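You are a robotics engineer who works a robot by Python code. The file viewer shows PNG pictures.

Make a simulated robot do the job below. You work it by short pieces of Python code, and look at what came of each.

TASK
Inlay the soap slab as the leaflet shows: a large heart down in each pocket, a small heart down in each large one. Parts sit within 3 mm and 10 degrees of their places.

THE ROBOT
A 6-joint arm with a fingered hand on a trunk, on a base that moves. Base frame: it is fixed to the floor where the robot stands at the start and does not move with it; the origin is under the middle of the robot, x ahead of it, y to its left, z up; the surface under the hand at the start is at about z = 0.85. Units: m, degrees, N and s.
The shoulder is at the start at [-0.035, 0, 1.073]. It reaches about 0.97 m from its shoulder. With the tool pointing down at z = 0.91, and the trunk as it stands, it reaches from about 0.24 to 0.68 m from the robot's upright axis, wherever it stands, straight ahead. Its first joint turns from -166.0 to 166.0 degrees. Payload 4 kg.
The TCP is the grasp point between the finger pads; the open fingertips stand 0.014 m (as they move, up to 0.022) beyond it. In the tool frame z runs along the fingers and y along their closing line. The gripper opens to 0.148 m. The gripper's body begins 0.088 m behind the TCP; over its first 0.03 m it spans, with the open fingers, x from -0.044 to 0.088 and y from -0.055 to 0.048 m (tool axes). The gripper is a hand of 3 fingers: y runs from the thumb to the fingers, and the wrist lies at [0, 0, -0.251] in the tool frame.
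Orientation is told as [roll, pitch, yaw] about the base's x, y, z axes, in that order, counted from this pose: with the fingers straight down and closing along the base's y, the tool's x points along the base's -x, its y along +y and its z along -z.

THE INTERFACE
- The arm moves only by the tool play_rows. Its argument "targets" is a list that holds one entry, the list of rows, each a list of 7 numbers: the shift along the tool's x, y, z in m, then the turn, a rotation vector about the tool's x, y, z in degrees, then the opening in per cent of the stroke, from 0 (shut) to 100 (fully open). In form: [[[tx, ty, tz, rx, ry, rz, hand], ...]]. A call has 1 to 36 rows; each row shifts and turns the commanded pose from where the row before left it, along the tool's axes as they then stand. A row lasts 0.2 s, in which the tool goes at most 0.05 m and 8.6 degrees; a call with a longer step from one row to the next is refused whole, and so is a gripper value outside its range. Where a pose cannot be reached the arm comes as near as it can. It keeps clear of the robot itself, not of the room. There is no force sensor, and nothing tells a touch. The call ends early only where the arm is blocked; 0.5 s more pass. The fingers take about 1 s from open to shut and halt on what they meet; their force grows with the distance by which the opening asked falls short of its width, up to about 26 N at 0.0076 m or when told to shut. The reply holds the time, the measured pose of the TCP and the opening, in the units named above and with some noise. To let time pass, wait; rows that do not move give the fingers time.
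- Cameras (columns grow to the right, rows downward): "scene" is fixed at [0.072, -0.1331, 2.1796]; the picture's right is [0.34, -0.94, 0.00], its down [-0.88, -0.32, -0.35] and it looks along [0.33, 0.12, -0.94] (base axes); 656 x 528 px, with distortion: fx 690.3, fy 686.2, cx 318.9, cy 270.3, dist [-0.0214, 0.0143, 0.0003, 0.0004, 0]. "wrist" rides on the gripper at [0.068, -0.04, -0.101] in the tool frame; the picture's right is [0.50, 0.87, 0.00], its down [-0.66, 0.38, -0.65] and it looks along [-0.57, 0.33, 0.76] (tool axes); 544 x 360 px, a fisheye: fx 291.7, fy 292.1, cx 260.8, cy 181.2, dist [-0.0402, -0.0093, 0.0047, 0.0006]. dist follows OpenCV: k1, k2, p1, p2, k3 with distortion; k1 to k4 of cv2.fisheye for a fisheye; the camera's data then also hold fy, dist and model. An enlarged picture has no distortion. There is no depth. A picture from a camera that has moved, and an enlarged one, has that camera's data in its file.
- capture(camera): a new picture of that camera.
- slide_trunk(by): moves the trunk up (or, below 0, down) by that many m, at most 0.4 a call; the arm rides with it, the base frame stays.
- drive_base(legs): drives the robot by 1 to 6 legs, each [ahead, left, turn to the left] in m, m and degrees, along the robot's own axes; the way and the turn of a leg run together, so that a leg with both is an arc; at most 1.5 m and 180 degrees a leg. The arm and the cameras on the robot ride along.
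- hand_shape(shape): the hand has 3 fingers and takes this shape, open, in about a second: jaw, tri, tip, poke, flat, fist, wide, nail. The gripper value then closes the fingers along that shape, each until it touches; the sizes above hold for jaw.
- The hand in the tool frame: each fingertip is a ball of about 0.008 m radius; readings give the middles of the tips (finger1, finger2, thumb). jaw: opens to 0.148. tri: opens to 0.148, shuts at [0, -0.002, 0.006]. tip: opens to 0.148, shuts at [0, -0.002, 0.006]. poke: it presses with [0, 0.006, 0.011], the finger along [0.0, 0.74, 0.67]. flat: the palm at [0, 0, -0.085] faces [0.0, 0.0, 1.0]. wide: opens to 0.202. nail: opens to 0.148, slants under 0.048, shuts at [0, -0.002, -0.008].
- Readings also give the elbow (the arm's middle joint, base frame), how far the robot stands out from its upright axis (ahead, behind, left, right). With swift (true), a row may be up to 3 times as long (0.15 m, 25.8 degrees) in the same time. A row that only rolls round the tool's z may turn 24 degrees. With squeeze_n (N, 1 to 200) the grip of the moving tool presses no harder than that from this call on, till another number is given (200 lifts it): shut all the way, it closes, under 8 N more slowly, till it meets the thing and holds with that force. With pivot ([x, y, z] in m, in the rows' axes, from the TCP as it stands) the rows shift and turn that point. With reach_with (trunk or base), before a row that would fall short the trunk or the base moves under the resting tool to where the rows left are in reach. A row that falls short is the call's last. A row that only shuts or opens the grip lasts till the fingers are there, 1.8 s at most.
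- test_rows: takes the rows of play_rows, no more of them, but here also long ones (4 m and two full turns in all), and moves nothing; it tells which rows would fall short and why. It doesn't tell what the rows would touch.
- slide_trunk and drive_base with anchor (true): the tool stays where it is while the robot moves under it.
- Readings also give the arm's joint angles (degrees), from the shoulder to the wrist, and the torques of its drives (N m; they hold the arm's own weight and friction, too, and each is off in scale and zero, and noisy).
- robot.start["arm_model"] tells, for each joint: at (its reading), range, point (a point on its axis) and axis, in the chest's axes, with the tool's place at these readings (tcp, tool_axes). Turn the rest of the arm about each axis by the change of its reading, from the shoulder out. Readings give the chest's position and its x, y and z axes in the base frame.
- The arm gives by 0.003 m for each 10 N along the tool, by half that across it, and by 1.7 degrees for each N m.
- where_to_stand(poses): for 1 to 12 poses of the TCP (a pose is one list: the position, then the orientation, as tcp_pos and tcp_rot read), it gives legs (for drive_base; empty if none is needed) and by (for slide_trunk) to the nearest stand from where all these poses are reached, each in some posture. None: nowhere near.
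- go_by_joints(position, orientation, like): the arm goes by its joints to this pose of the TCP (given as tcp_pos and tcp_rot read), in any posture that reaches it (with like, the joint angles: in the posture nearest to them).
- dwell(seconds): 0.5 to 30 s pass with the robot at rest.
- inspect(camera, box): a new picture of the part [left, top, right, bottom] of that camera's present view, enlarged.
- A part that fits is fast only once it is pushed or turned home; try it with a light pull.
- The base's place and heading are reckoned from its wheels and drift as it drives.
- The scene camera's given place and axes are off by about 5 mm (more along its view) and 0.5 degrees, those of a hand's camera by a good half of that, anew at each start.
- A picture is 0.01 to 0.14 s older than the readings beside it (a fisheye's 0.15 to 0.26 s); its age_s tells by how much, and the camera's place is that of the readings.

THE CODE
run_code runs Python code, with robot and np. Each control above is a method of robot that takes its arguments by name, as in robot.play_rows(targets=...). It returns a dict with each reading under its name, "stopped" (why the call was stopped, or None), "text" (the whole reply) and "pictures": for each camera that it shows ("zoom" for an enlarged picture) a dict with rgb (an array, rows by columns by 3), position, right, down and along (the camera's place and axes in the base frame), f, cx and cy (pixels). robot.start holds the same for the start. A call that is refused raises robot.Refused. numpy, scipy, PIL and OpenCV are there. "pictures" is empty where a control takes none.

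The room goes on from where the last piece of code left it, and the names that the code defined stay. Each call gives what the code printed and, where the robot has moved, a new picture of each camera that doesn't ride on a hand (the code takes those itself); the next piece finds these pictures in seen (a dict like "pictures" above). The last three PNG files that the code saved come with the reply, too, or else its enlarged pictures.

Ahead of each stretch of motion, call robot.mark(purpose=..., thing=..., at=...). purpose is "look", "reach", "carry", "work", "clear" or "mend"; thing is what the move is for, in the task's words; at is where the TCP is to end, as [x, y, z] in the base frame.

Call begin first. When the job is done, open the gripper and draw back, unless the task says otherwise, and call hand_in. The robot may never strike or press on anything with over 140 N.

Request:
begin()

```text
The code runs in /workdir/runs/start0.
t: 0.0
tcp_pos: [0.3456, 0.0032, 1.1127]
tcp_rot: [0.0, 0.0, 0.0]
grip_width: 0.1477
shape: jaw
fingertips: [[0.0711, 0.0409, 0.0063], [-0.0709, 0.041, 0.0064], [0.0001, -0.0827, 0.0054]]
joint angles: [-0.7, -8.9, 0.0, 109.5, -0.1, 69.7, -89.2]
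joint torques: [-0.69, -9.08, -0.51, -9.65, -0.09, 0.02, -0.08]
elbow: [0.0092, -0.0007, 1.4486]
trunk travel left (down, up): [-0.225, 0.092]
robot x, y, heading: [-0.0017, 0.0017, 0.1]
stands out: [0.428, 0.302, 0.35, 0.26]
chest position: [-0.0642, 0.0014, 1.0778]
chest axes: [[0.9857, 0.0, -0.1686], [0.0, 1.0, 0.0], [0.1686, 0.0, 0.9857]]
at 0 s; pictures: scene
```

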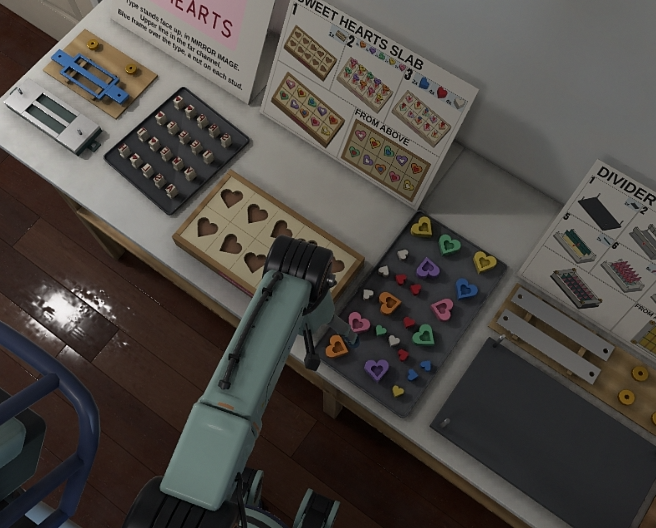

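```python
from PIL import Image
import cv2, json
print({k:v for k,v in robot.start.items() if k not in('pictures','text')})
def sv(p,name):
    Image.fromarray(np.asarray(p['rgb']).astype(np.uint8)).save(name)
r=robot.inspect(camera='scene',box=[260,0,480,210]); p=r['pictures']['zoom']; sv(p,'leaf.png'); print({k:v for k,v in p.items() if k!='rgb'}, p['rgb'].shape)
r=robot.inspect(camera='scene',box=[310,200,520,420]); sv(r['pictures']['zoom'],'tray.png')
r=robot.capture(camera='wrist'); sv(r['pictures']['wrist'],'w0.png'); print({k:v for k,v in r['pictures']['wrist'].items() if k!='rgb'})
```

```text
{'stopped': None, 't': 0.0, 'tcp_pos': [0.3456, 0.0032, 1.1127], 'tcp_rot': [0.0, 0.0, 0.0], 'grip_width': 0.1477, 'shape': 'jaw', 'fingertips': [[0.0711, 0.0409, 0.0063], [-0.0709, 0.041, 0.0064], [0.0001, -0.0827, 0.0054]], 'joint angles': [-0.7, -8.9, 0.0, 109.5, -0.1, 69.7, -89.2], 'joint torques': [-0.69, -9.08, -0.51, -9.65, -0.09, 0.02, -0.08], 'elbow': [0.0092, -0.0007, 1.4486], 'trunk travel left (down, up)': [-0.225, 0.092], 'robot x, y, heading': [-0.0017, 0.0017, 0.1], 'stands out': [0.428, 0.302, 0.35, 0.26], 'chest position': [-0.0642, 0.0014, 1.0778], 'chest axes': [[0.9857, 0.0, -0.1686], [0.0, 1.0, 0.0], [0.1686, 0.0, 0.9857]], 'arm_model': {'at': [-0.73, -8.94, 0.0, 109.48, -0.13, 69.75, -89.23], 'range': [[-164.0, 164.0], [-84.0, 118.0], [0.0, 0.0], [2.0, 147.0], [-164.0, 164.0], [-115.0, 115.0], [-172.0, 172.0]], 'point': [[0.03, 0.0, -0.1675], [0.03, 0.0, 0.0], [0.0125, -0.0002, 0.111], [0.0094, -0.0003, 0.3758], [0.125, 0.0012, 0.3929], [0.3561, 0.0042, 0.3499], [0.3679, 0.0042, 0.2809]], 'axis': [[0.0, 0.0, -1.0], [-0.0128, 0.9999, 0.0], [0.0, 0.0, 0.0], [-0.0128, 0.9999, 0.0], [0.983, 0.0126, -0.1829], [-0.0132, 0.9999, -0.0023], [0.1687, 0.0, -0.9857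]], 'slides': [False, False, False, False, False, False, False], 'tcp': [0.3984, 0.0042, 0.1028], 'tool_axes': [[-0.9857, 0.0, -0.1687], [0.0, 1.0, -0.0001], [0.1687, 0.0, -0.9857]]}}
{'position': array([ 0.072 , -0.1331,  2.1796]), 'right': array([ 0.3378, -0.9412,  0.    ]), 'down': array([-0.8823, -0.3167, -0.3482]), 'along': array([ 0.3277,  0.1176, -0.9374]), 'f': 1714.0, 'cx': 200.6, 'cy': 677.9, 'age_s': 0.083} (527, 656, 3)
{'position': array([ 0.2771, -0.0343,  1.213 ]), 'right': array([-5.001e-01,  8.659e-01,  6.000e-04]), 'down': array([0.655 , 0.3779, 0.6544]), 'along': array([ 0.5664,  0.3277, -0.7562]), 'f': 291.7, 'cx': 260.8, 'cy': 181.2, 'fy': 292.1, 'dist': array([-0.0402, -0.0093,  0.0047,  0.0006]), 'model': 'fisheye', 'age_s': 0.229}
at 0 s; pictures: leaf.png, tray.png, w0.png
```

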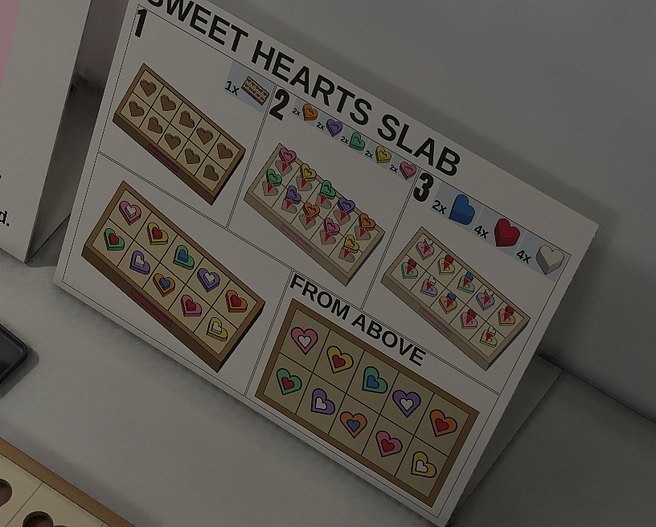

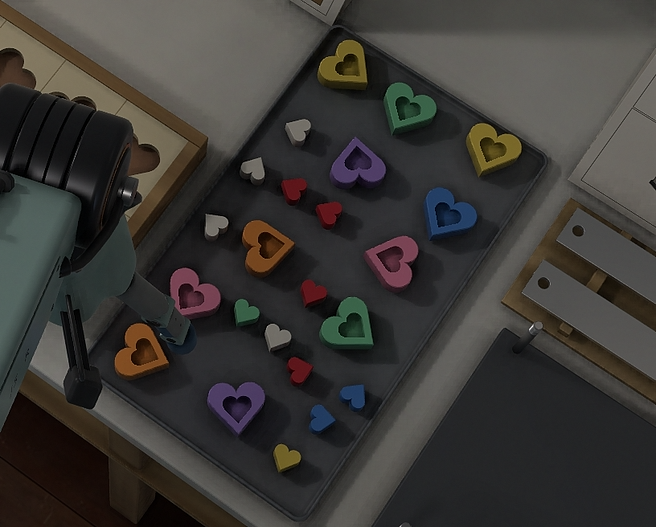

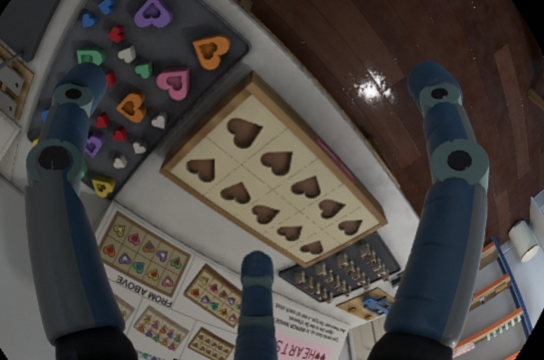

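```python
def zoom(cam,box,name,gain=1.0):
    r=robot.inspect(camera=cam,box=box); p=r['pictures']['zoom']
    im=np.clip(np.asarray(p['rgb']).astype(float)*gain,0,255).astype(np.uint8)
    Image.fromarray(im).save(name); return p
p1=zoom('scene',[335,110,445,210],'a.png',1.7)
p2=zoom('scene',[262,55,362,150],'b.png',1.7)
p3=zoom('scene',[330,30,480,150],'c.png',1.7)
```

```text
at 0 s; pictures: a.png, b.png, c.png
```

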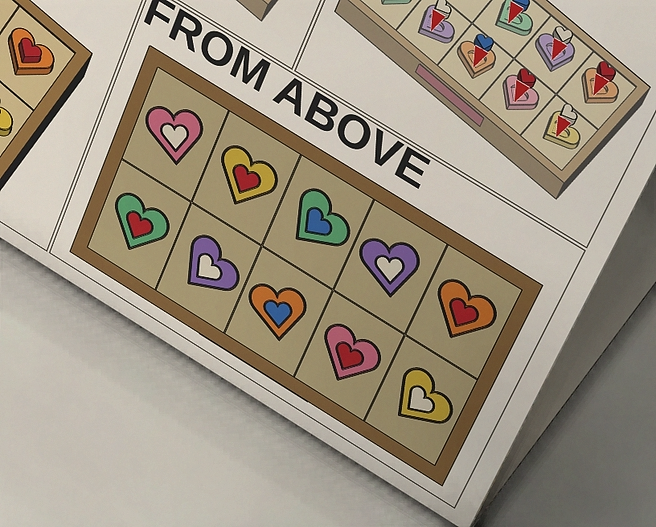

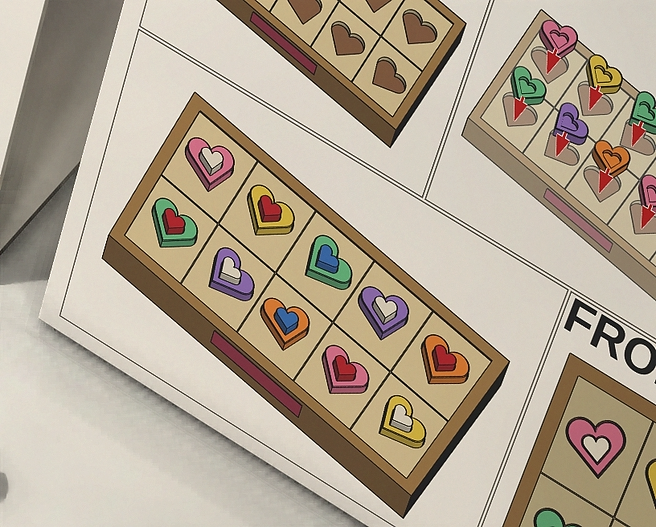

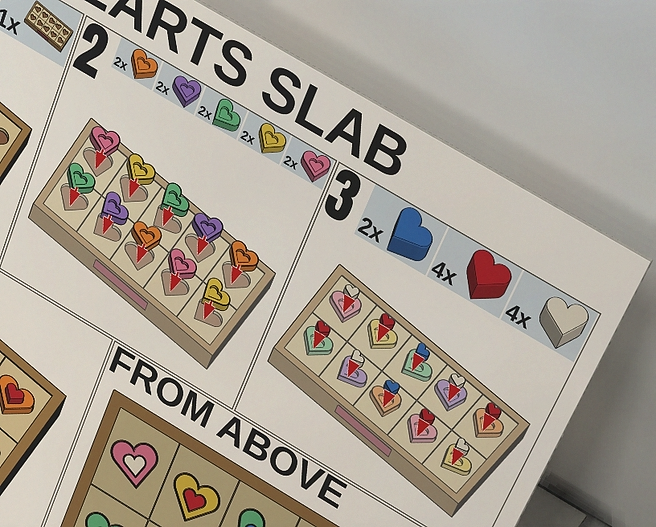

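```python
p1=zoom('scene',[168,165,288,275],'a.png',1.6)
p2=zoom('scene',[400,210,510,300],'b.png',1.9)
p3=zoom('scene',[320,310,440,410],'c.png',1.9)
```

```text
at 0 s; pictures: a.png, b.png, c.png
```

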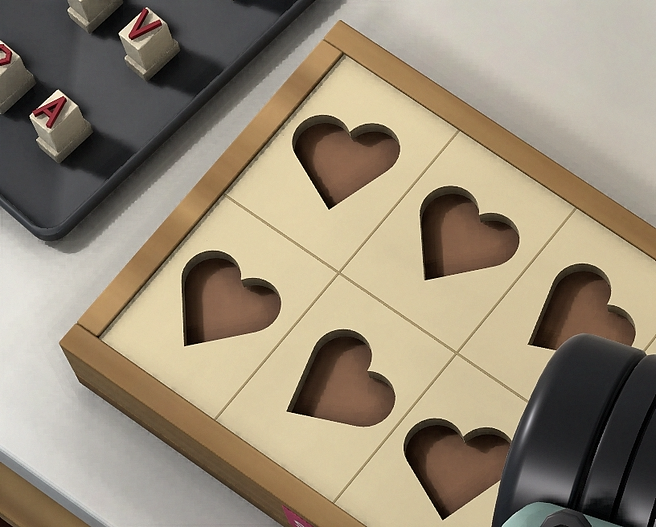

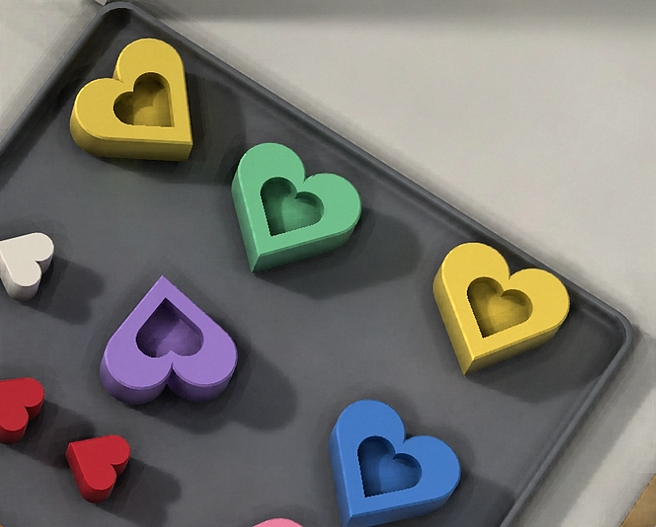

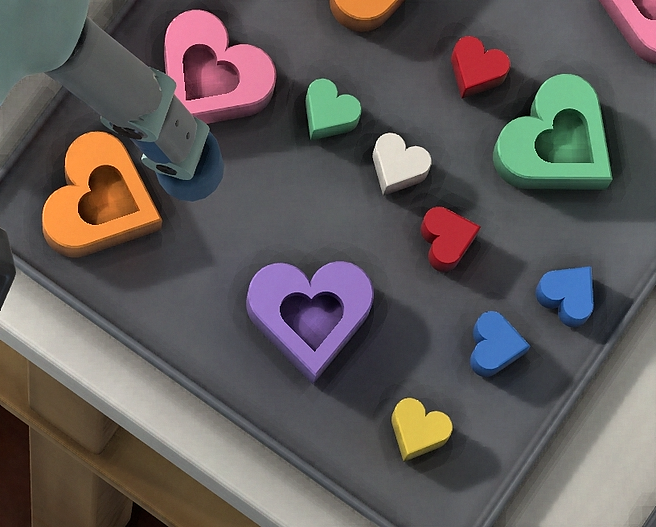

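```python
w1=zoom('wrist',[155,60,395,270],'a.png',1.5)
w2=zoom('wrist',[50,0,250,200],'b.png',1.7)
w3=zoom('wrist',[190,100,310,210],'c.png',1.5)
for w in (w1,w2,w3): print({k:v for k,v in w.items() if k!='rgb'}, w['rgb'].shape)
```

```text
{'position': array([ 0.2771, -0.0343,  1.213 ]), 'right': array([-5.001e-01,  8.659e-01,  6.000e-04]), 'down': array([0.655 , 0.3779, 0.6544]), 'along': array([ 0.5664,  0.3277, -0.7562]), 'f': 570.9, 'cx': 234.5, 'cy': 312.8, 'age_s': 0.229} (544, 544, 3)
{'position': array([ 0.2771, -0.0343,  1.213 ]), 'right': array([-5.001e-01,  8.659e-01,  6.000e-04]), 'down': array([0.655 , 0.3779, 0.6544]), 'along': array([ 0.5664,  0.3277, -0.7562]), 'f': 479.6, 'cx': 561.7, 'cy': 493.4, 'age_s': 0.229} (544, 544, 3)
{'position': array([ 0.2771, -0.0343,  1.213 ]), 'right': array([-5.001e-01,  8.659e-01,  6.000e-04]), 'down': array([0.655 , 0.3779, 0.6544]), 'along': array([ 0.5664,  0.3277, -0.7562]), 'f': 1260.1, 'cx': 322.3, 'cy': 392.8, 'age_s': 0.229} (544, 544, 3)
at 0 s; pictures: a.png, b.png, c.png
```

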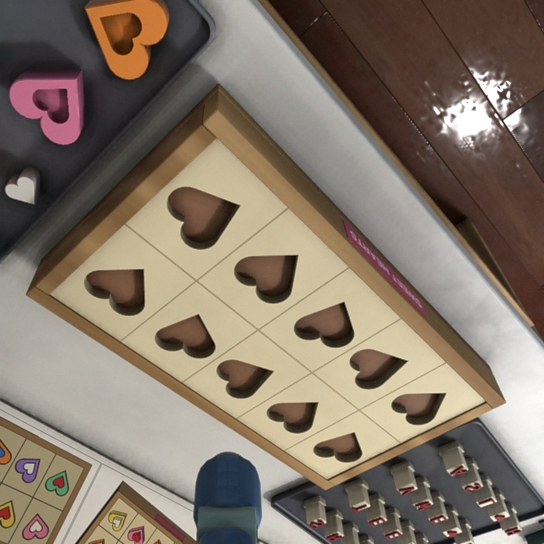

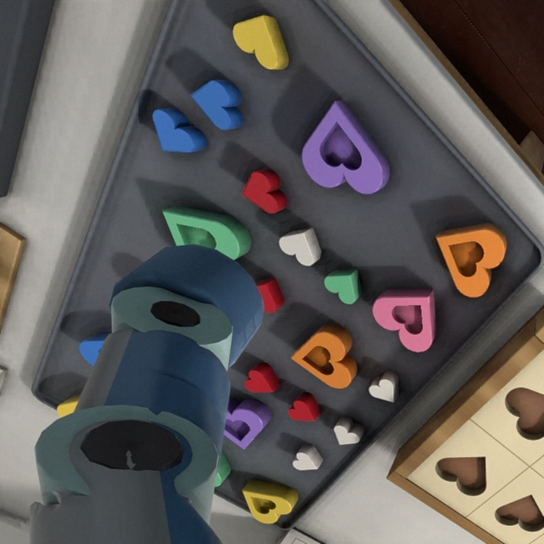

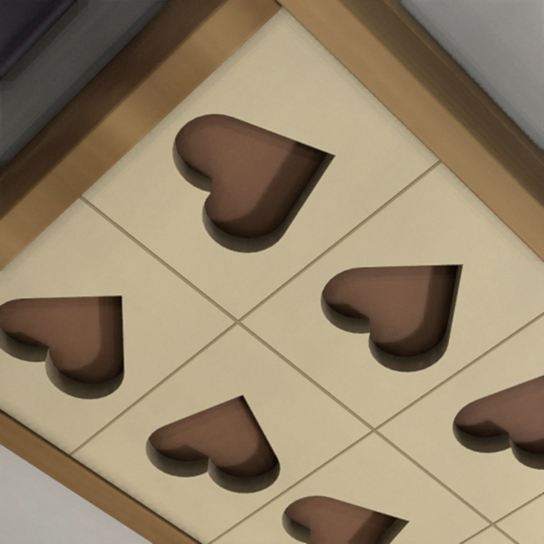

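```python
import pickle, time
from scipy.spatial.transform import Rotation as Rot
from scipy.optimize import least_squares
from scipy import ndimage as ndi
def camR(p): return np.array([p['right'],p['down'],p['along']],float)
def proj(p,X):
    X=np.asarray(X,float); Y=(X-np.asarray(p['position']))@camR(p).T
    x=Y[...,0]/Y[...,2]; y=Y[...,1]/Y[...,2]
    fy=p.get('fy',p['f'])
    if p.get('model')=='fisheye':
        rr=np.hypot(Y[...,0],Y[...,1]); th=np.arctan2(rr,Y[...,2]); k=p['dist']
        td=th*(1+k[0]*th**2+k[1]*th**4+k[2]*th**6+k[3]*th**8)
        x=Y[...,0]/np.maximum(rr,1e-12)*td; y=Y[...,1]/np.maximum(rr,1e-12)*td
    elif 'dist' in p:
        k=p['dist']; r2=x*x+y*y; s=1+k[0]*r2+k[1]*r2*r2+k[4]*r2**3
        x,y=x*s+2*k[2]*x*y+k[3]*(r2+2*x*x), y*s+k[2]*(r2+2*y*y)+2*k[3]*x*y
    return np.stack([p['f']*x+p['cx'],fy*y+p['cy']],-1)
def ray(p,uv):
    uv=np.asarray(uv,float); fy=p.get('fy',p['f'])
    x=(uv[...,0]-p['cx'])/p['f']; y=(uv[...,1]-p['cy'])/fy
    if p.get('model')=='fisheye':
        td=np.hypot(x,y); th=td.copy(); k=p['dist']
        for _ in range(12): th=td/(1+k[0]*th**2+k[1]*th**4+k[2]*th**6+k[3]*th**8)
        s=np.sin(th)/np.maximum(td,1e-12); d=np.stack([x*s,y*s,np.cos(th)],-1)
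    else:
        d=np.stack([x,y,np.ones_like(x)],-1)
    d=d@camR(p); return d/np.linalg.norm(d,axis=-1,keepdims=True)
def hit(p,uv,z):
    d=ray(p,uv); o=np.asarray(p['position']); t=(z-o[2])/d[...,2]; return o+d*t[...,None]
def ortho(ps,z,x0,x1,y0,y1,res=0.0005):
    # image: up = +x, left = +y
    xs=np.arange(x1,x0,-res); ys=np.arange(y1,y0,-res)
    X=np.stack(list(np.meshgrid(xs,ys,indexing='ij'))+[np.full((len(xs),len(ys)),z)],-1)
    acc=np.zeros(X.shape[:2]+(3,)); wt=np.zeros(X.shape[:2])
    for p in ps:
        uv=proj(p,X).astype(np.float32); im=np.asarray(p['rgb']).astype(np.float32); H,W=im.shape[:2]
        w=np.clip(np.minimum(np.minimum(uv[...,0],W-1-uv[...,0]),np.minimum(uv[...,1],H-1-uv[...,1])),0,20)
        acc+=cv2.remap(im,uv[...,0],uv[...,1],cv2.INTER_LINEAR)*w[...,None]; wt+=w
    return acc/np.maximum(wt,1e-6)[...,None]
def save(im,name,gain=1.0): Image.fromarray(np.clip(np.asarray(im,float)*gain,0,255).astype(np.uint8)).save(name)
def tiles(cam,l,t,r,b,w=110,h=88,ov=14):
    out=[]
    nx=int(np.ceil((r-l-ov)/(w-ov))); ny=int(np.ceil((b-t-ov)/(h-ov)))
    for x in np.linspace(l,r-w,nx):
        for y in np.linspace(t,b-h,ny):
            out.append(robot.inspect(camera=cam,box=[int(x),int(y),int(x)+w,int(y)+h])['pictures']['zoom'])
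    return out
t0=time.time()
S0=tiles('scene',165,160,520,425); print(len(S0),time.time()-t0)
o=ortho(S0,0.87,0.2,0.75,-0.35,0.4,0.0007); save(o,'a.png',1.7); print(o.shape)
W0=robot.capture(camera='wrist'); print(W0['t'],W0['tcp_pos'],W0['tcp_rot'])
o=ortho([W0['pictures']['wrist']],0.87,0.2,0.75,-0.35,0.4,0.0007); save(o,'b.png',1.5)
```

```text
16 11.764883756637573
(786, 1072, 3)
Traceback (most recent call last):
  File "code5", line 52, in <module>
    W0=robot.capture(camera='wrist'); print(W0['t'],W0['tcp_pos'],W0['tcp_rot'])
                                            ~~^^^^^
KeyError: 't'
at 0 s; pictures: a.png
```

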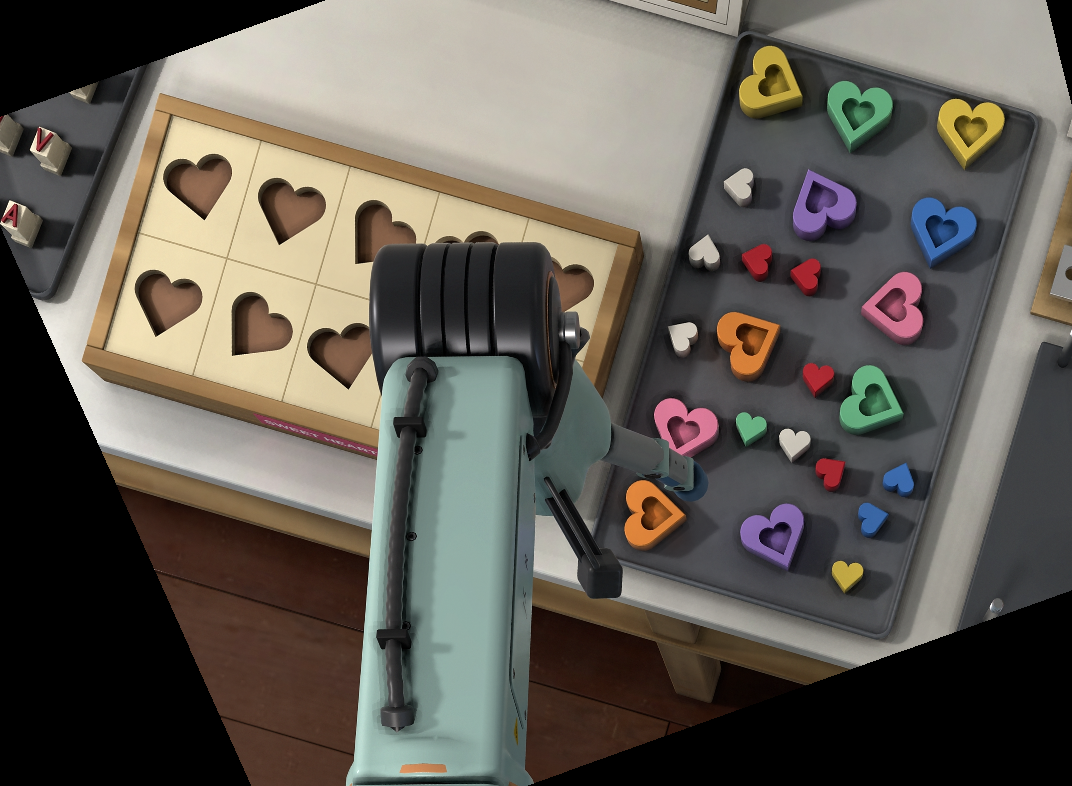

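```python
W0=robot.capture(camera='wrist'); print(W0.keys(), W0['text'])
WT0=tiles('wrist',40,0,400,280,w=120,h=120,ov=20); print(len(WT0))
o=ortho(WT0,0.87,0.2,0.75,-0.35,0.4,0.0007); save(o,'b.png',1.5)
pickle.dump((S0,WT0,W0['pictures']['wrist']),open('t0.pkl','wb'))
```

```text
dict_keys(['stopped', 'text', 'taken', 'pictures']) taken
12
at 0 s; pictures: b.png
```

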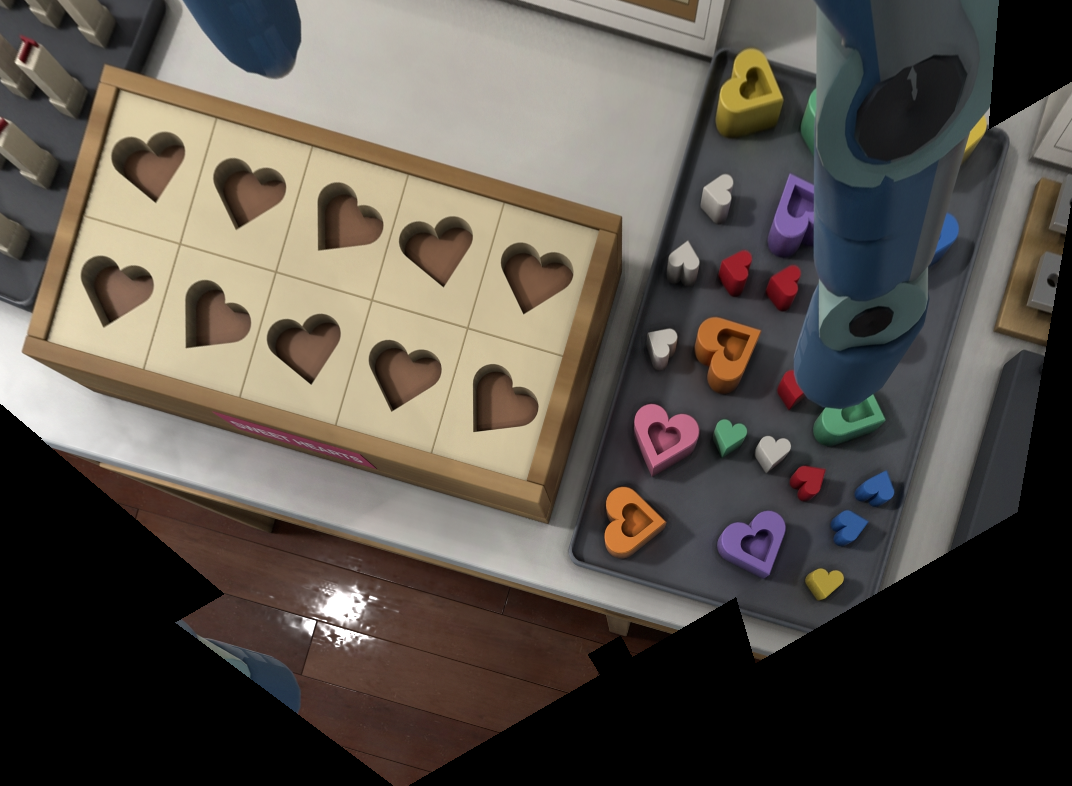

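```python
def heart(a,r,L,n=30):
    # lobes at (0,+-a) radius r ; tip at (L,0). returns pts, outward normals
    d=np.hypot(L,a); base=np.arctan2(-a,L); al=np.arccos(r/d); t0=base+al
    t1=2*np.pi-np.arcsin(min(a/r,1)) if False else np.pi+np.arcsin(min(a/r,1))
    T=np.array([r*np.cos(t0),a+r*np.sin(t0)]); nn=np.array([np.cos(t0),np.sin(t0)])
    s=np.linspace(0.06,1,n//2,endpoint=False)[:,None]
    P1=np.array([L,0])*(1-s)+T*s; N1=np.tile(nn,(len(s),1))
    t=np.linspace(t0,t1-0.12,n); N2=np.stack([np.cos(t),np.sin(t)],1); P2=np.array([0,a])+r*N2
    P=np.vstack([P1,P2]); N=np.vstack([N1,N2]); m=np.array([1,-1])
    return np.vstack([P,(P*m)[::-1]]),np.vstack([N,(N*m)[::-1]])
def R2(th): c,s=np.cos(th),np.sin(th); return np.array([[c,-s],[s,c]])
def sample(ps,X):
    sh=X.shape[:-1]; X=X.reshape(-1,3); acc=np.zeros((len(X),3)); wt=np.zeros(len(X))
    for p in ps:
        uv=proj(p,X); im=np.asarray(p['rgb']); H,W=im.shape[:2]
        w=np.clip(np.minimum(np.minimum(uv[:,0],W-1-uv[:,0]),np.minimum(uv[:,1],H-1-uv[:,1])),0,20)
        if w.max()<=0: continue
        if 'imf' not in p: p['imf']=cv2.GaussianBlur(im.astype(np.float32),(0,0),0.7)
        c=np.stack([ndi.map_coordinates(p['imf'][...,k],[uv[:,1],uv[:,0]],order=1,mode='nearest') for k in range(3)],1)
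        acc+=c*w[:,None]; wt+=w
    return (acc/np.maximum(wt,1e-9)[:,None]).reshape(sh+(3,)), wt.reshape(sh)>0
def edges(ps,z,P,N,rng,side,thr=14,step=0.00005):
    # side=+1: reference (flat) colour lies inside ; -1: outside. Find first strong edge leaving the flat colour
    s=np.arange(-rng,rng+1e-9,step)
    Q=P[:,None,:]+side*N[:,None,:]*s[None,:,None]
    X=np.concatenate([Q,np.full(Q.shape[:2]+(1,),z)],-1)
    C,ok=sample(ps,X)
    ref=np.median(C[:,:4].reshape(-1,3),0)
    E=[];I=[]
    for i in range(len(P)):
        if not ok[i].all(): continue
        c0=C[i,:4].mean(0)
        if np.linalg.norm(c0-ref)>0.22*np.linalg.norm(ref)+6: continue
        d=np.linalg.norm(C[i]-c0,axis=1)
        g=np.linalg.norm(ndi.gaussian_filter1d(C[i],2,axis=0,order=1),axis=1)
        k=np.argmax(d>thr)
        if d[k]<=thr: continue
        j=k
        while j+1<len(g) and g[j+1]>g[j]: j+=1
        while j>0 and g[j-1]>g[j]: j-=1
        if j<=1 or j>=len(g)-2: continue
        dd=0.5*(g[j-1]-g[j+1])/(g[j-1]-2*g[j]+g[j+1]-1e-12)
        E.append(P[i]+side*N[i]*(s[j]+dd*step)); I.append(i)
    return np.array(E),np.array(I,int)
def fit(ps,z,q,shape,side,free='none',rngs=(0.003,0.002,0.001,0.001),thr=14):
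    q=np.array(q,float); shape=np.array(shape,float)
    for rng in rngs:
        P,N=heart(*shape); R=R2(q[2]); E,I=edges(ps,z,P@R.T+q[:2],N@R.T,rng,side,thr)
        if len(I)<12: return q,shape,9,len(I),E
        def sh(v): return shape if free=='none' else (shape*(1+v[3]) if free=='scale' else shape+v[3:6]*1e-3)
        def res(v):
            P,N=heart(*sh(v)); R=R2(q[2]+v[2])
            return (((E-(P[I]@R.T+q[:2]+v[:2]*1e-3))*(N[I]@R.T)).sum(1))*1e3
        nv={'none':3,'scale':4,'all':6}[free]
        s=least_squares(res,np.zeros(nv),loss='cauchy',f_scale=max(0.15,rng*150))
        shape=sh(s.x); q=q+np.array([s.x[0]*1e-3,s.x[1]*1e-3,s.x[2]])
    return q,shape,float(np.median(np.abs(s.fun))),int((np.abs(s.fun)<0.3).sum()),E
def px(c,r): return np.array([0.75-r*0.0007,0.4-c*0.0007])
def init(c,t,L):
    c=px(*c);t=px(*t); th=np.arctan2(*(t-c)[::-1]); return np.r_[t-L*np.array([np.cos(th),np.sin(th)]),th]
def draw(ps,z,items,c,half,name=None,res=0.0001,gain=1.6):
    o=np.clip(ortho(ps,z,c[0]-half,c[0]+half,c[1]-half,c[1]+half,res)*gain,0,255).astype(np.uint8).copy()
    for q,shape in items:
        P,_=heart(*shape); P=P@R2(q[2]).T+q[:2]
        for x,y in P: cv2.circle(o,(int(round((c[1]+half-y)/res)),int(round((c[0]+half-x)/res))),1,(0,255,255),-1)
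    if name: save(o,name)
    return o
LG={'Y1':((771,80),(801,105)),'G1':((860,110),(851,148)),'Y2':((971,126),(965,163)),'P1':((825,203),(810,169)),'B':((943,226),(931,263)),'K1':((897,305),(863,306)),'O1':((748,340),(781,318)),'G2':((870,398),(902,417)),'K2':((686,425),(672,460)),'O2':((650,512),(686,511)),'P2':((775,532),(788,567))}
ims=[];LS={}
for k,(c,t) in LG.items():
    sh0=(0.0105,0.0125,0.030)
    q,sh,e,n,E=fit(S0,0.87,init(c,t,0.030),sh0,1,'all',thr=10)
    LS[k]=q
    print(k,np.round(q[:2],4),round(np.degrees(q[2]),1),np.round(sh*1e3,2),round(e,3),n)
    ims.append(draw(S0,0.87,[(q,sh)],q[:2],0.036,res=0.00025)[:288,:288])
ims.append(ims[0]*0)
save(np.vstack([np.hstack(ims[i:i+4]) for i in (0,4,8)]),'a.png')
```

```text
Y1 [ 0.6968 -0.134 ] -115.2 [11.17 11.41 29.78] 0.076 78
G1 [ 0.68   -0.2018] 167.9 [11.07 11.4  29.76] 0.052 84
Y2 [ 0.6685 -0.2799] 173.4 [11.14 11.44 29.79] 0.065 81
P1 [ 0.6043 -0.1768] 22.6 [11.16 11.55 29.68] 0.073 76
B [ 0.5971 -0.2603] 162.9 [10.94 11.7  29.97] 0.105 76
K1 [ 0.5374 -0.2334] 93.3 [11.01 11.6  30.8 ] 0.088 72
O1 [ 0.5104 -0.118 ] -65.4 [11.03 11.53 29.77] 0.056 74
G2 [ 0.4729 -0.204 ] -111.9 [10.78 11.72 29.98] 0.056 76
K2 [ 0.4566 -0.0797] 162.2 [11.05 11.6  29.79] 0.043 71
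O2 [ 0.3916 -0.0491] -92.5 [11.08 11.57 30.04] 0.074 76
P2 [ 0.3819 -0.1399] -158.2 [11.15 11.72 29.57] 0.078 77
at 0 s; pictures: a.png
```

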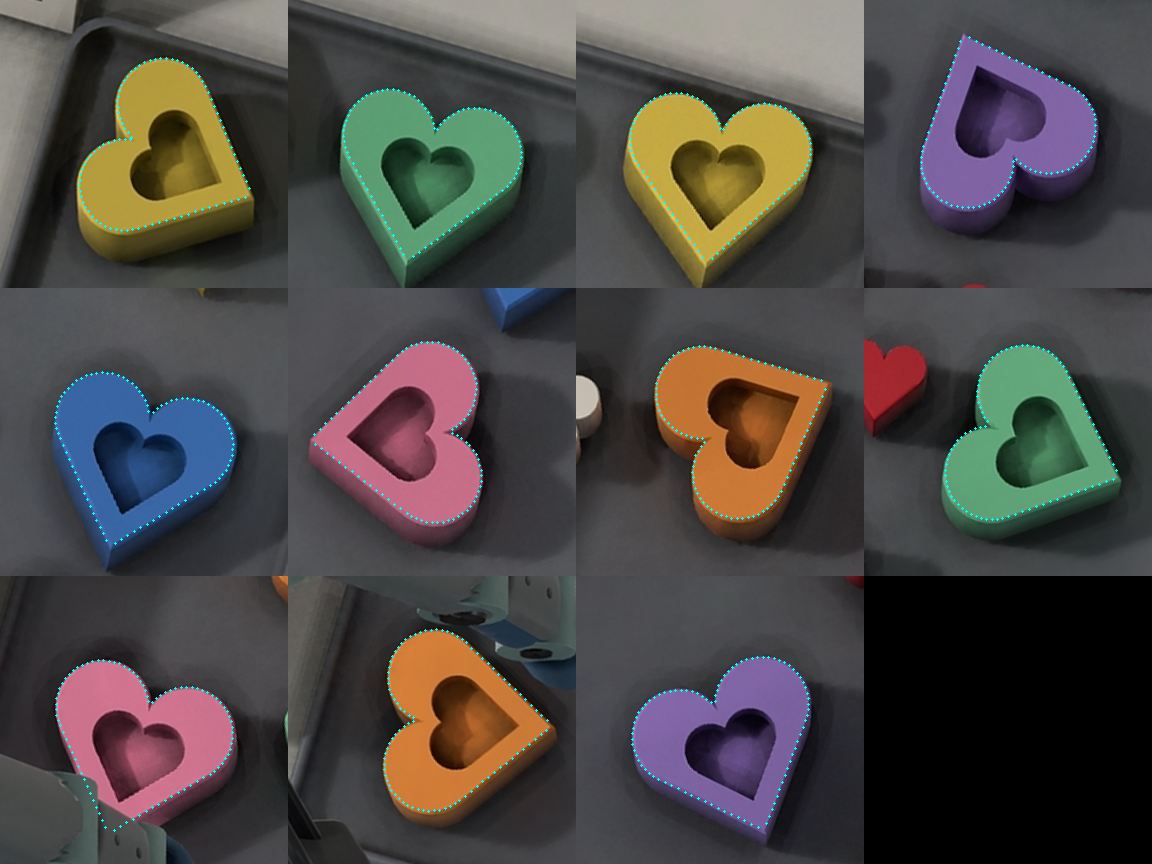

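```python
SHL=np.array([0.0111,0.01155,0.02985])
def fwd(q,d): return np.r_[q[:2]+d*np.array([np.cos(q[2]),np.sin(q[2])]),q[2]]
HS={}
for k,q0 in LS.items():
    q,sh,e,n,E=fit(S0,0.87,fwd(q0,0.005),SHL*0.5,-1,'all',rngs=(0.002,0.0015,0.001,0.001),thr=10)
    HS[k]=q
    print(k,'hole',np.round(R2(q0[2]).T@(q[:2]-q0[:2])*1e3,2),round(np.degrees(q[2]-q0[2]),1),np.round(sh*1e3,2),round(e,3),n)
SM={'W1':((740,185),(724,181)),'W2':((705,252),(708,234)),'R1':((758,260),(742,256)),'R2':((806,274),(790,272)),'W3':((683,337),(670,325)),'R3':((818,376),(817,394)),'g':((751,426),(746,443)),'W4':((794,442),(794,460)),'R4':((830,472),(844,459)),'B1':((899,478),(906,463)),'B2':((871,518),(887,513)),'y':((847,574),(848,591))}
SS={};ims=[]
for k,(c,t) in SM.items():
    q,sh,e,n,E=fit(S0,0.87,init(c,t,0.0142),SHL*0.48,1,'all',rngs=(0.002,0.0015,0.001,0.001),thr=10)
    SS[k]=q
    print(k,np.round(q[:2],4),round(np.degrees(q[2]),1),np.round(sh*1e3,2),round(e,3),n)
    ims.append(draw(S0,0.87,[(q,sh)],q[:2],0.0216,res=0.00015)[:288,:288])
save(np.vstack([np.hstack(ims[i:i+4]) for i in (0,4,8)]),'a.png')
PKs={'F1':((198,182),(205,219)),'F2':((291,206),(280,244)),'F3':((382,232),(357,263)),'N1':((167,298),(156,336)),'N2':((259,323),(232,355)),'N3':((341,351),(349,389))}
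PS={}
for k,(c,t) in PKs.items():
    q,sh,e,n,E=fit(S0,0.87,init(c,t,0.032),SHL*1.07,-1,'all',thr=14); PS[k]=q
    print(k,np.round(q[:2],4),round(np.degrees(q[2]),1),np.round(sh*1e3,2),round(e,3),n)
PKw={'F1':((149,162),(156,202)),'F2':((249,189),(238,229)),'F3':((346,216),(318,250)),'F4':((437,247),(443,287)),'F5':((536,274),(523,314)),'N1':((116,287),(105,327)),'N2':((214,315),(187,348)),'N3':((305,344),(311,384)),'N4':((405,371),(393,411)),'N5':((501,398),(475,432))}
PW={}
for k,(c,t) in PKw.items():
    q,sh,e,n,E=fit(WT0,0.87,init(c,t,0.034),SHL*1.13,-1,'all',thr=14); PW[k]=q
    print('w',k,np.round(q[:2],4),round(np.degrees(q[2]),1),np.round(sh*1e3,2),round(e,3),n)
```

```text
Y1 hole [ 5.88 -0.25] -0.3 [ 5.3   6.53 15.71] 0.018 90
G1 hole [6.05 0.1 ] -0.1 [ 5.27  6.52 15.84] 0.043 90
Y2 hole [6.08 0.05] 0.1 [ 5.27  6.53 15.78] 0.043 90
P1 hole [ 5.56 -0.22] -0.2 [ 5.29  6.52 15.75] 0.03 90
B hole [5.59 0.51] 0.4 [ 5.28  6.54 15.78] 0.028 90
K1 hole [5.73 0.06] -0.9 [ 5.34  6.54 15.85] 0.028 90
O1 hole [ 5.92 -0.25] 0.1 [ 5.29  6.51 15.79] 0.034 90
G2 hole [ 5.95 -0.21] -0.6 [ 5.31  6.54 15.85] 0.025 90
K2 hole [5.87 0.3 ] -0.2 [ 5.29  6.52 15.73] 0.039 90
O2 hole [ 6.03 -0.28] -0.4 [ 5.3   6.5  15.78] 0.025 90
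P2 hole [6.   0.29] -0.4 [ 5.28  6.54 15.7 ] 0.033 90
W1 [ 0.6219 -0.1206] 83.3 [ 5.3   5.42 14.39] 0.055 88
W2 [ 0.5725 -0.0925] -11.6 [ 5.22  5.5  14.16] 0.05 80
R1 [ 0.569  -0.1329] 75.6 [ 5.29  5.44 14.15] 0.059 89
R2 [ 0.5587 -0.1674] 79.5 [ 5.28  5.42 14.28] 0.034 87
W3 [ 0.5147 -0.0794] 59.1 [ 5.37  5.41 14.06] 0.042 75
R3 [ 0.4899 -0.1726] 171.0 [ 5.38  5.41 13.95] 0.06 87
g [ 0.4549 -0.1255] 164.3 [ 5.34  5.45 14.08] 0.056 86
W4 [ 0.444  -0.1561] 171.3 [ 5.37  5.48 14.1 ] 0.045 86
R4 [ 0.4196 -0.1791] -56.9 [ 5.31  5.46 14.03] 0.051 83
B1 [ 0.4134 -0.2288] -21.8 [ 5.37  5.52 14.14] 0.049 84
B2 [ 0.3878 -0.2074] -78.2 [ 5.33  5.44 14.26] 0.048 85
y [ 0.3516 -0.1931] -187.0 [ 5.35  5.49 14.17] 0.049 86
F1 [0.6279 0.262 ] -171.2 [11.22 13.02 32.28] 0.035 90
F2 [0.6097 0.196 ] 163.8 [11.2  13.01 32.36] 0.029 90
F3 [0.5899 0.1304] 138.9 [11.26 12.98 32.41] 0.027 69
N1 [0.5454 0.2824] 163.8 [11.17 13.02 32.33] 0.031 90
N2 [0.5256 0.2168] 138.8 [11.19 13.   32.33] 0.042 90
N3 [0.5094 0.1612] -171.2 [11.23 13.05 32.24] 0.032 75
w F1 [0.6423 0.2966] -171.3 [12.03 13.89 34.41] 0.053 90
w F2 [0.6223 0.2255] 163.7 [12.04 13.91 34.41] 0.043 88
w F3 [0.6007 0.155 ] 138.6 [12.05 13.94 34.29] 0.046 90
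w F4 [0.5832 0.0951] -171.2 [12.03 13.9  34.47] 0.067 90
w F5 [0.5632 0.0243] 163.7 [12.01 13.87 34.41] 0.037 90
w N1 [0.5539 0.3182] 163.9 [12.08 13.93 34.6 ] 0.088 82
w N2 [0.5324 0.2476] 138.6 [12.06 13.94 34.27] 0.043 90
w N3 [0.515  0.1877] -171.3 [12.05 13.9  34.38] 0.029 90
w N4 [0.4951 0.1167] 163.8 [12.07 13.91 34.37] 0.035 90
w N5 [0.4736 0.0464] 138.7 [12.01 13.9  34.33] 0.028 90
at 0 s; pictures: a.png
```

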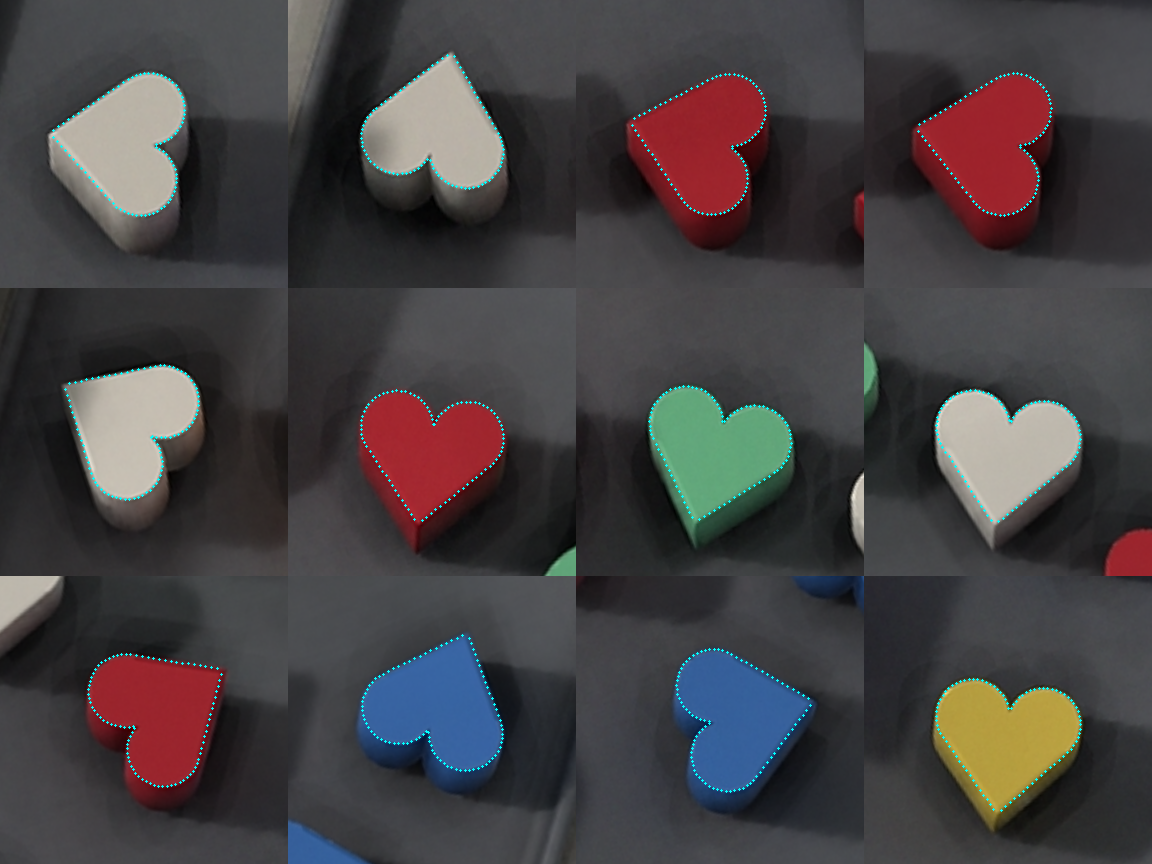

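```python
SHH=np.array([0.00529,0.00652,0.01578]); SHS=np.array([0.00532,0.00546,0.01415]); SHP=np.array([0.0112,0.01301,0.03233])
LGw={'Y1':((750,80),(782,104)),'O1':((727,346),(761,328)),'K2':((665,437),(652,474)),'O2':((630,522),(666,522)),'P2':((755,543),(767,577))}
HW={};ims=[]
for k,(c,t) in LGw.items():
    q0=init(c,t,0.030); q0[2]=HS[k][2]; q0[:2]=px(*t)-0.0305*np.array([np.cos(q0[2]),np.sin(q0[2])])
    q,sh,e,n,E=fit(WT0,0.87,fwd(q0,0.006),SHH,-1,'scale',rngs=(0.0025,0.0015,0.001,0.001),thr=10); HW[k]=q
    print(k,np.round(q[:2],4),round(np.degrees(q[2]),1),np.round(sh/SHH,3),round(e,3),n, np.round((q-HS[k])[:2]*1e3,1))
    ims.append(draw(WT0,0.87,[(q,sh)],q[:2],0.036,res=0.00025)[:288,:288])
SMw={'W1':(702,189),'W2':(686,240),'R1':(720,262),'R2':(768,278),'W3':(648,330),'g':(725,453),'W4':(771,469),'R4':(824,468),'B1':(884,472),'B2':(868,521),'y':(823,599)}
SW={}
for k,t in SMw.items():
    th=SS[k][2]; q0=np.r_[px(*t)-0.0143*np.array([np.cos(th),np.sin(th)]),th]
    q,sh,e,n,E=fit(WT0,0.87,q0,SHS,1,'scale',rngs=(0.002,0.0015,0.001,0.001),thr=10); SW[k]=q
    print(k,np.round(q[:2],4),round(np.degrees(q[2]),1),np.round(sh/SHS,3),round(e,3),n, np.round((q-SS[k])[:2]*1e3,1))
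    ims.append(draw(WT0,0.87,[(q,sh)],q[:2],0.0216,res=0.00015)[:288,:288])
save(np.vstack([np.hstack(ims[i:i+4]) for i in (0,4,8,12)]),'a.png')
```

```text
Y1 [ 0.6872 -0.1258] -113.4 [1.267 1.267 1.267] 0.064 12 [-6.9 13.4]
O1 [ 0.509  -0.1105] -65.3 [1.005 1.005 1.005] 0.024 90 [-3.7 13. ]
K2 [ 0.4434 -0.0643] 162.1 [1.44 1.44 1.44] 0.037 27 [-7.5 13.9]
O2 [ 0.3862 -0.0414] -92.8 [1.008 1.008 1.008] 0.021 90 [-4.8 13.7]
P2 [ 0.3714 -0.1296] -158.7 [1.005 1.005 1.005] 0.024 90 [-5.1 12.8]
W1 [ 0.6175 -0.1066] 83.3 [1.015 1.015 1.015] 0.087 87 [-4.3 14.1]
W2 [ 0.5681 -0.0784] -11.6 [1.003 1.003 1.003] 0.063 82 [-4.4 14.1]
R1 [ 0.5643 -0.119 ] 76.2 [1.012 1.012 1.012] 0.119 84 [-4.6 13.9]
R2 [ 0.5539 -0.1536] 80.0 [1.012 1.012 1.012] 0.078 86 [-4.9 13.8]
W3 [ 0.5102 -0.0654] 59.0 [1.008 1.008 1.008] 0.049 83 [-4.5 14. ]
g [ 0.4498 -0.1118] 164.1 [1.011 1.011 1.011] 0.063 87 [-5.  13.7]
W4 [ 0.4388 -0.1424] 171.0 [1.015 1.015 1.015] 0.057 87 [-5.2 13.7]
R4 [ 0.4143 -0.1656] -57.8 [1.008 1.008 1.008] 0.086 83 [-5.3 13.5]
B1 [ 0.4079 -0.215 ] -21.3 [1.01 1.01 1.01] 0.092 83 [-5.5 13.8]
B2 [ 0.3823 -0.1937] -79.1 [1.009 1.009 1.009] 0.094 78 [-5.5 13.6]
y [ 0.3462 -0.1794] -186.9 [1.019 1.019 1.019] 0.069 88 [-5.4 13.7]
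at 0 s; pictures: a.png
```

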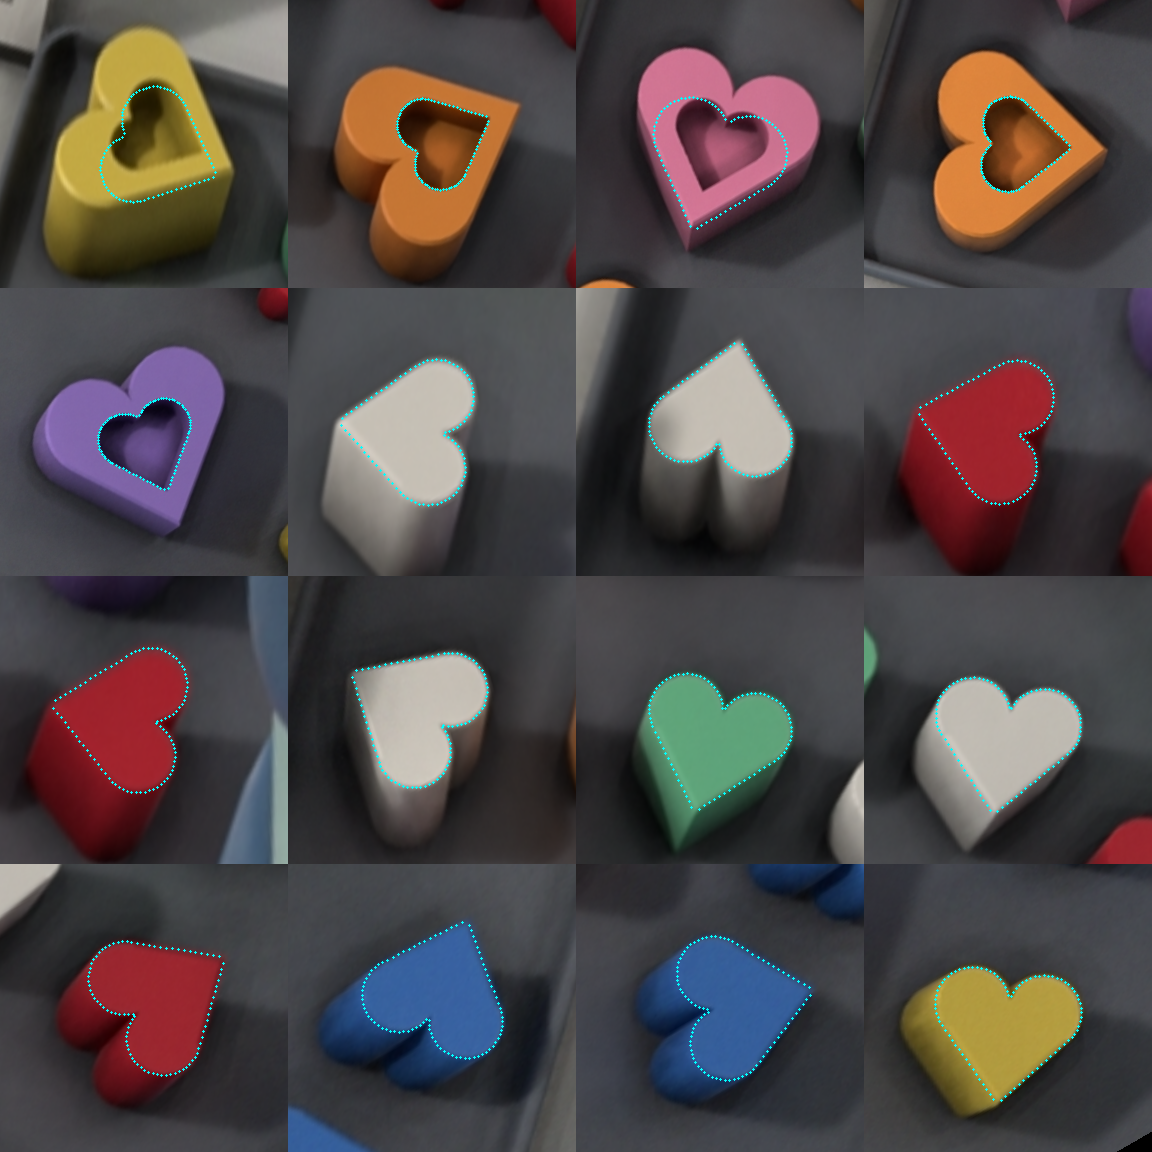

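```python
st=robot.start
def toolR(rot): return Rot.from_euler('xyz',rot,degrees=True).as_matrix()@np.diag([-1.,1,-1])
R0=toolR(st['tcp_rot']); T0=np.array(st['tcp_pos'])
w=W0['pictures']['wrist']
tipsW=np.array(st['fingertips'])@R0.T+T0
uv=proj(w,tipsW); print(uv, (np.array(w['position'])-T0)@R0, camR(w)@R0)
ims=[]
for u,X in zip(uv,tipsW):
    p=robot.inspect(camera='wrist',box=[int(u[0]-45),int(u[1]-35),int(u[0]+45),int(u[1]+55)])['pictures']['zoom']
    im=np.clip(np.asarray(p['rgb'])*2.0,0,255).astype(np.uint8).copy()
    d=X-p['position']; D=np.linalg.norm(d); d/=D; a=np.cross(d,[0,0,1]); a/=np.linalg.norm(a); b=np.cross(d,a)
    t=np.linspace(0,6.283,60); c=proj(p,X+0.008*(np.cos(t)[:,None]*a+np.sin(t)[:,None]*b))
    for x,y in c: cv2.circle(im,(int(x),int(y)),1,(255,255,0),-1)
    ims.append(im); print(im.shape)
save(np.hstack(ims),'a.png')
poses=[[0.69,-0.127,0.873,0,0,35],[0.66,-0.267,0.873,0,0,-37],[0.67,-0.19,0.873,0,0,-42],[0.66,-0.267,0.95,0,0,-37],[0.61,0.27,0.91,0,0,-21],[0.61,0.27,0.96,0,0,-21],[0.385,-0.04,0.873,0,0,57],[0.38,-0.19,0.873,0,0,-42],[0.385,-0.04,0.96,0,0,57]]
print(robot.where_to_stand(poses=poses)['text'])
```

```text
[[421.60938356  83.74115341]
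 [258.03714101 259.60580426]
 [ 91.10874143  85.25521384]] [ 0.0685 -0.0375 -0.1003] [[ 5.001e-01  8.659e-01 -6.000e-04]
 [-6.550e-01  3.779e-01 -6.544e-01]
 [-5.664e-01  3.277e-01  7.562e-01]]
(544, 544, 3)
(544, 544, 3)
(544, 544, 3)
legs: [[0.225, 0.225, 0.0], [0.0, 0.0, 15.0]]
by: 0.0
at 0 s; pictures: scene, a.png
```

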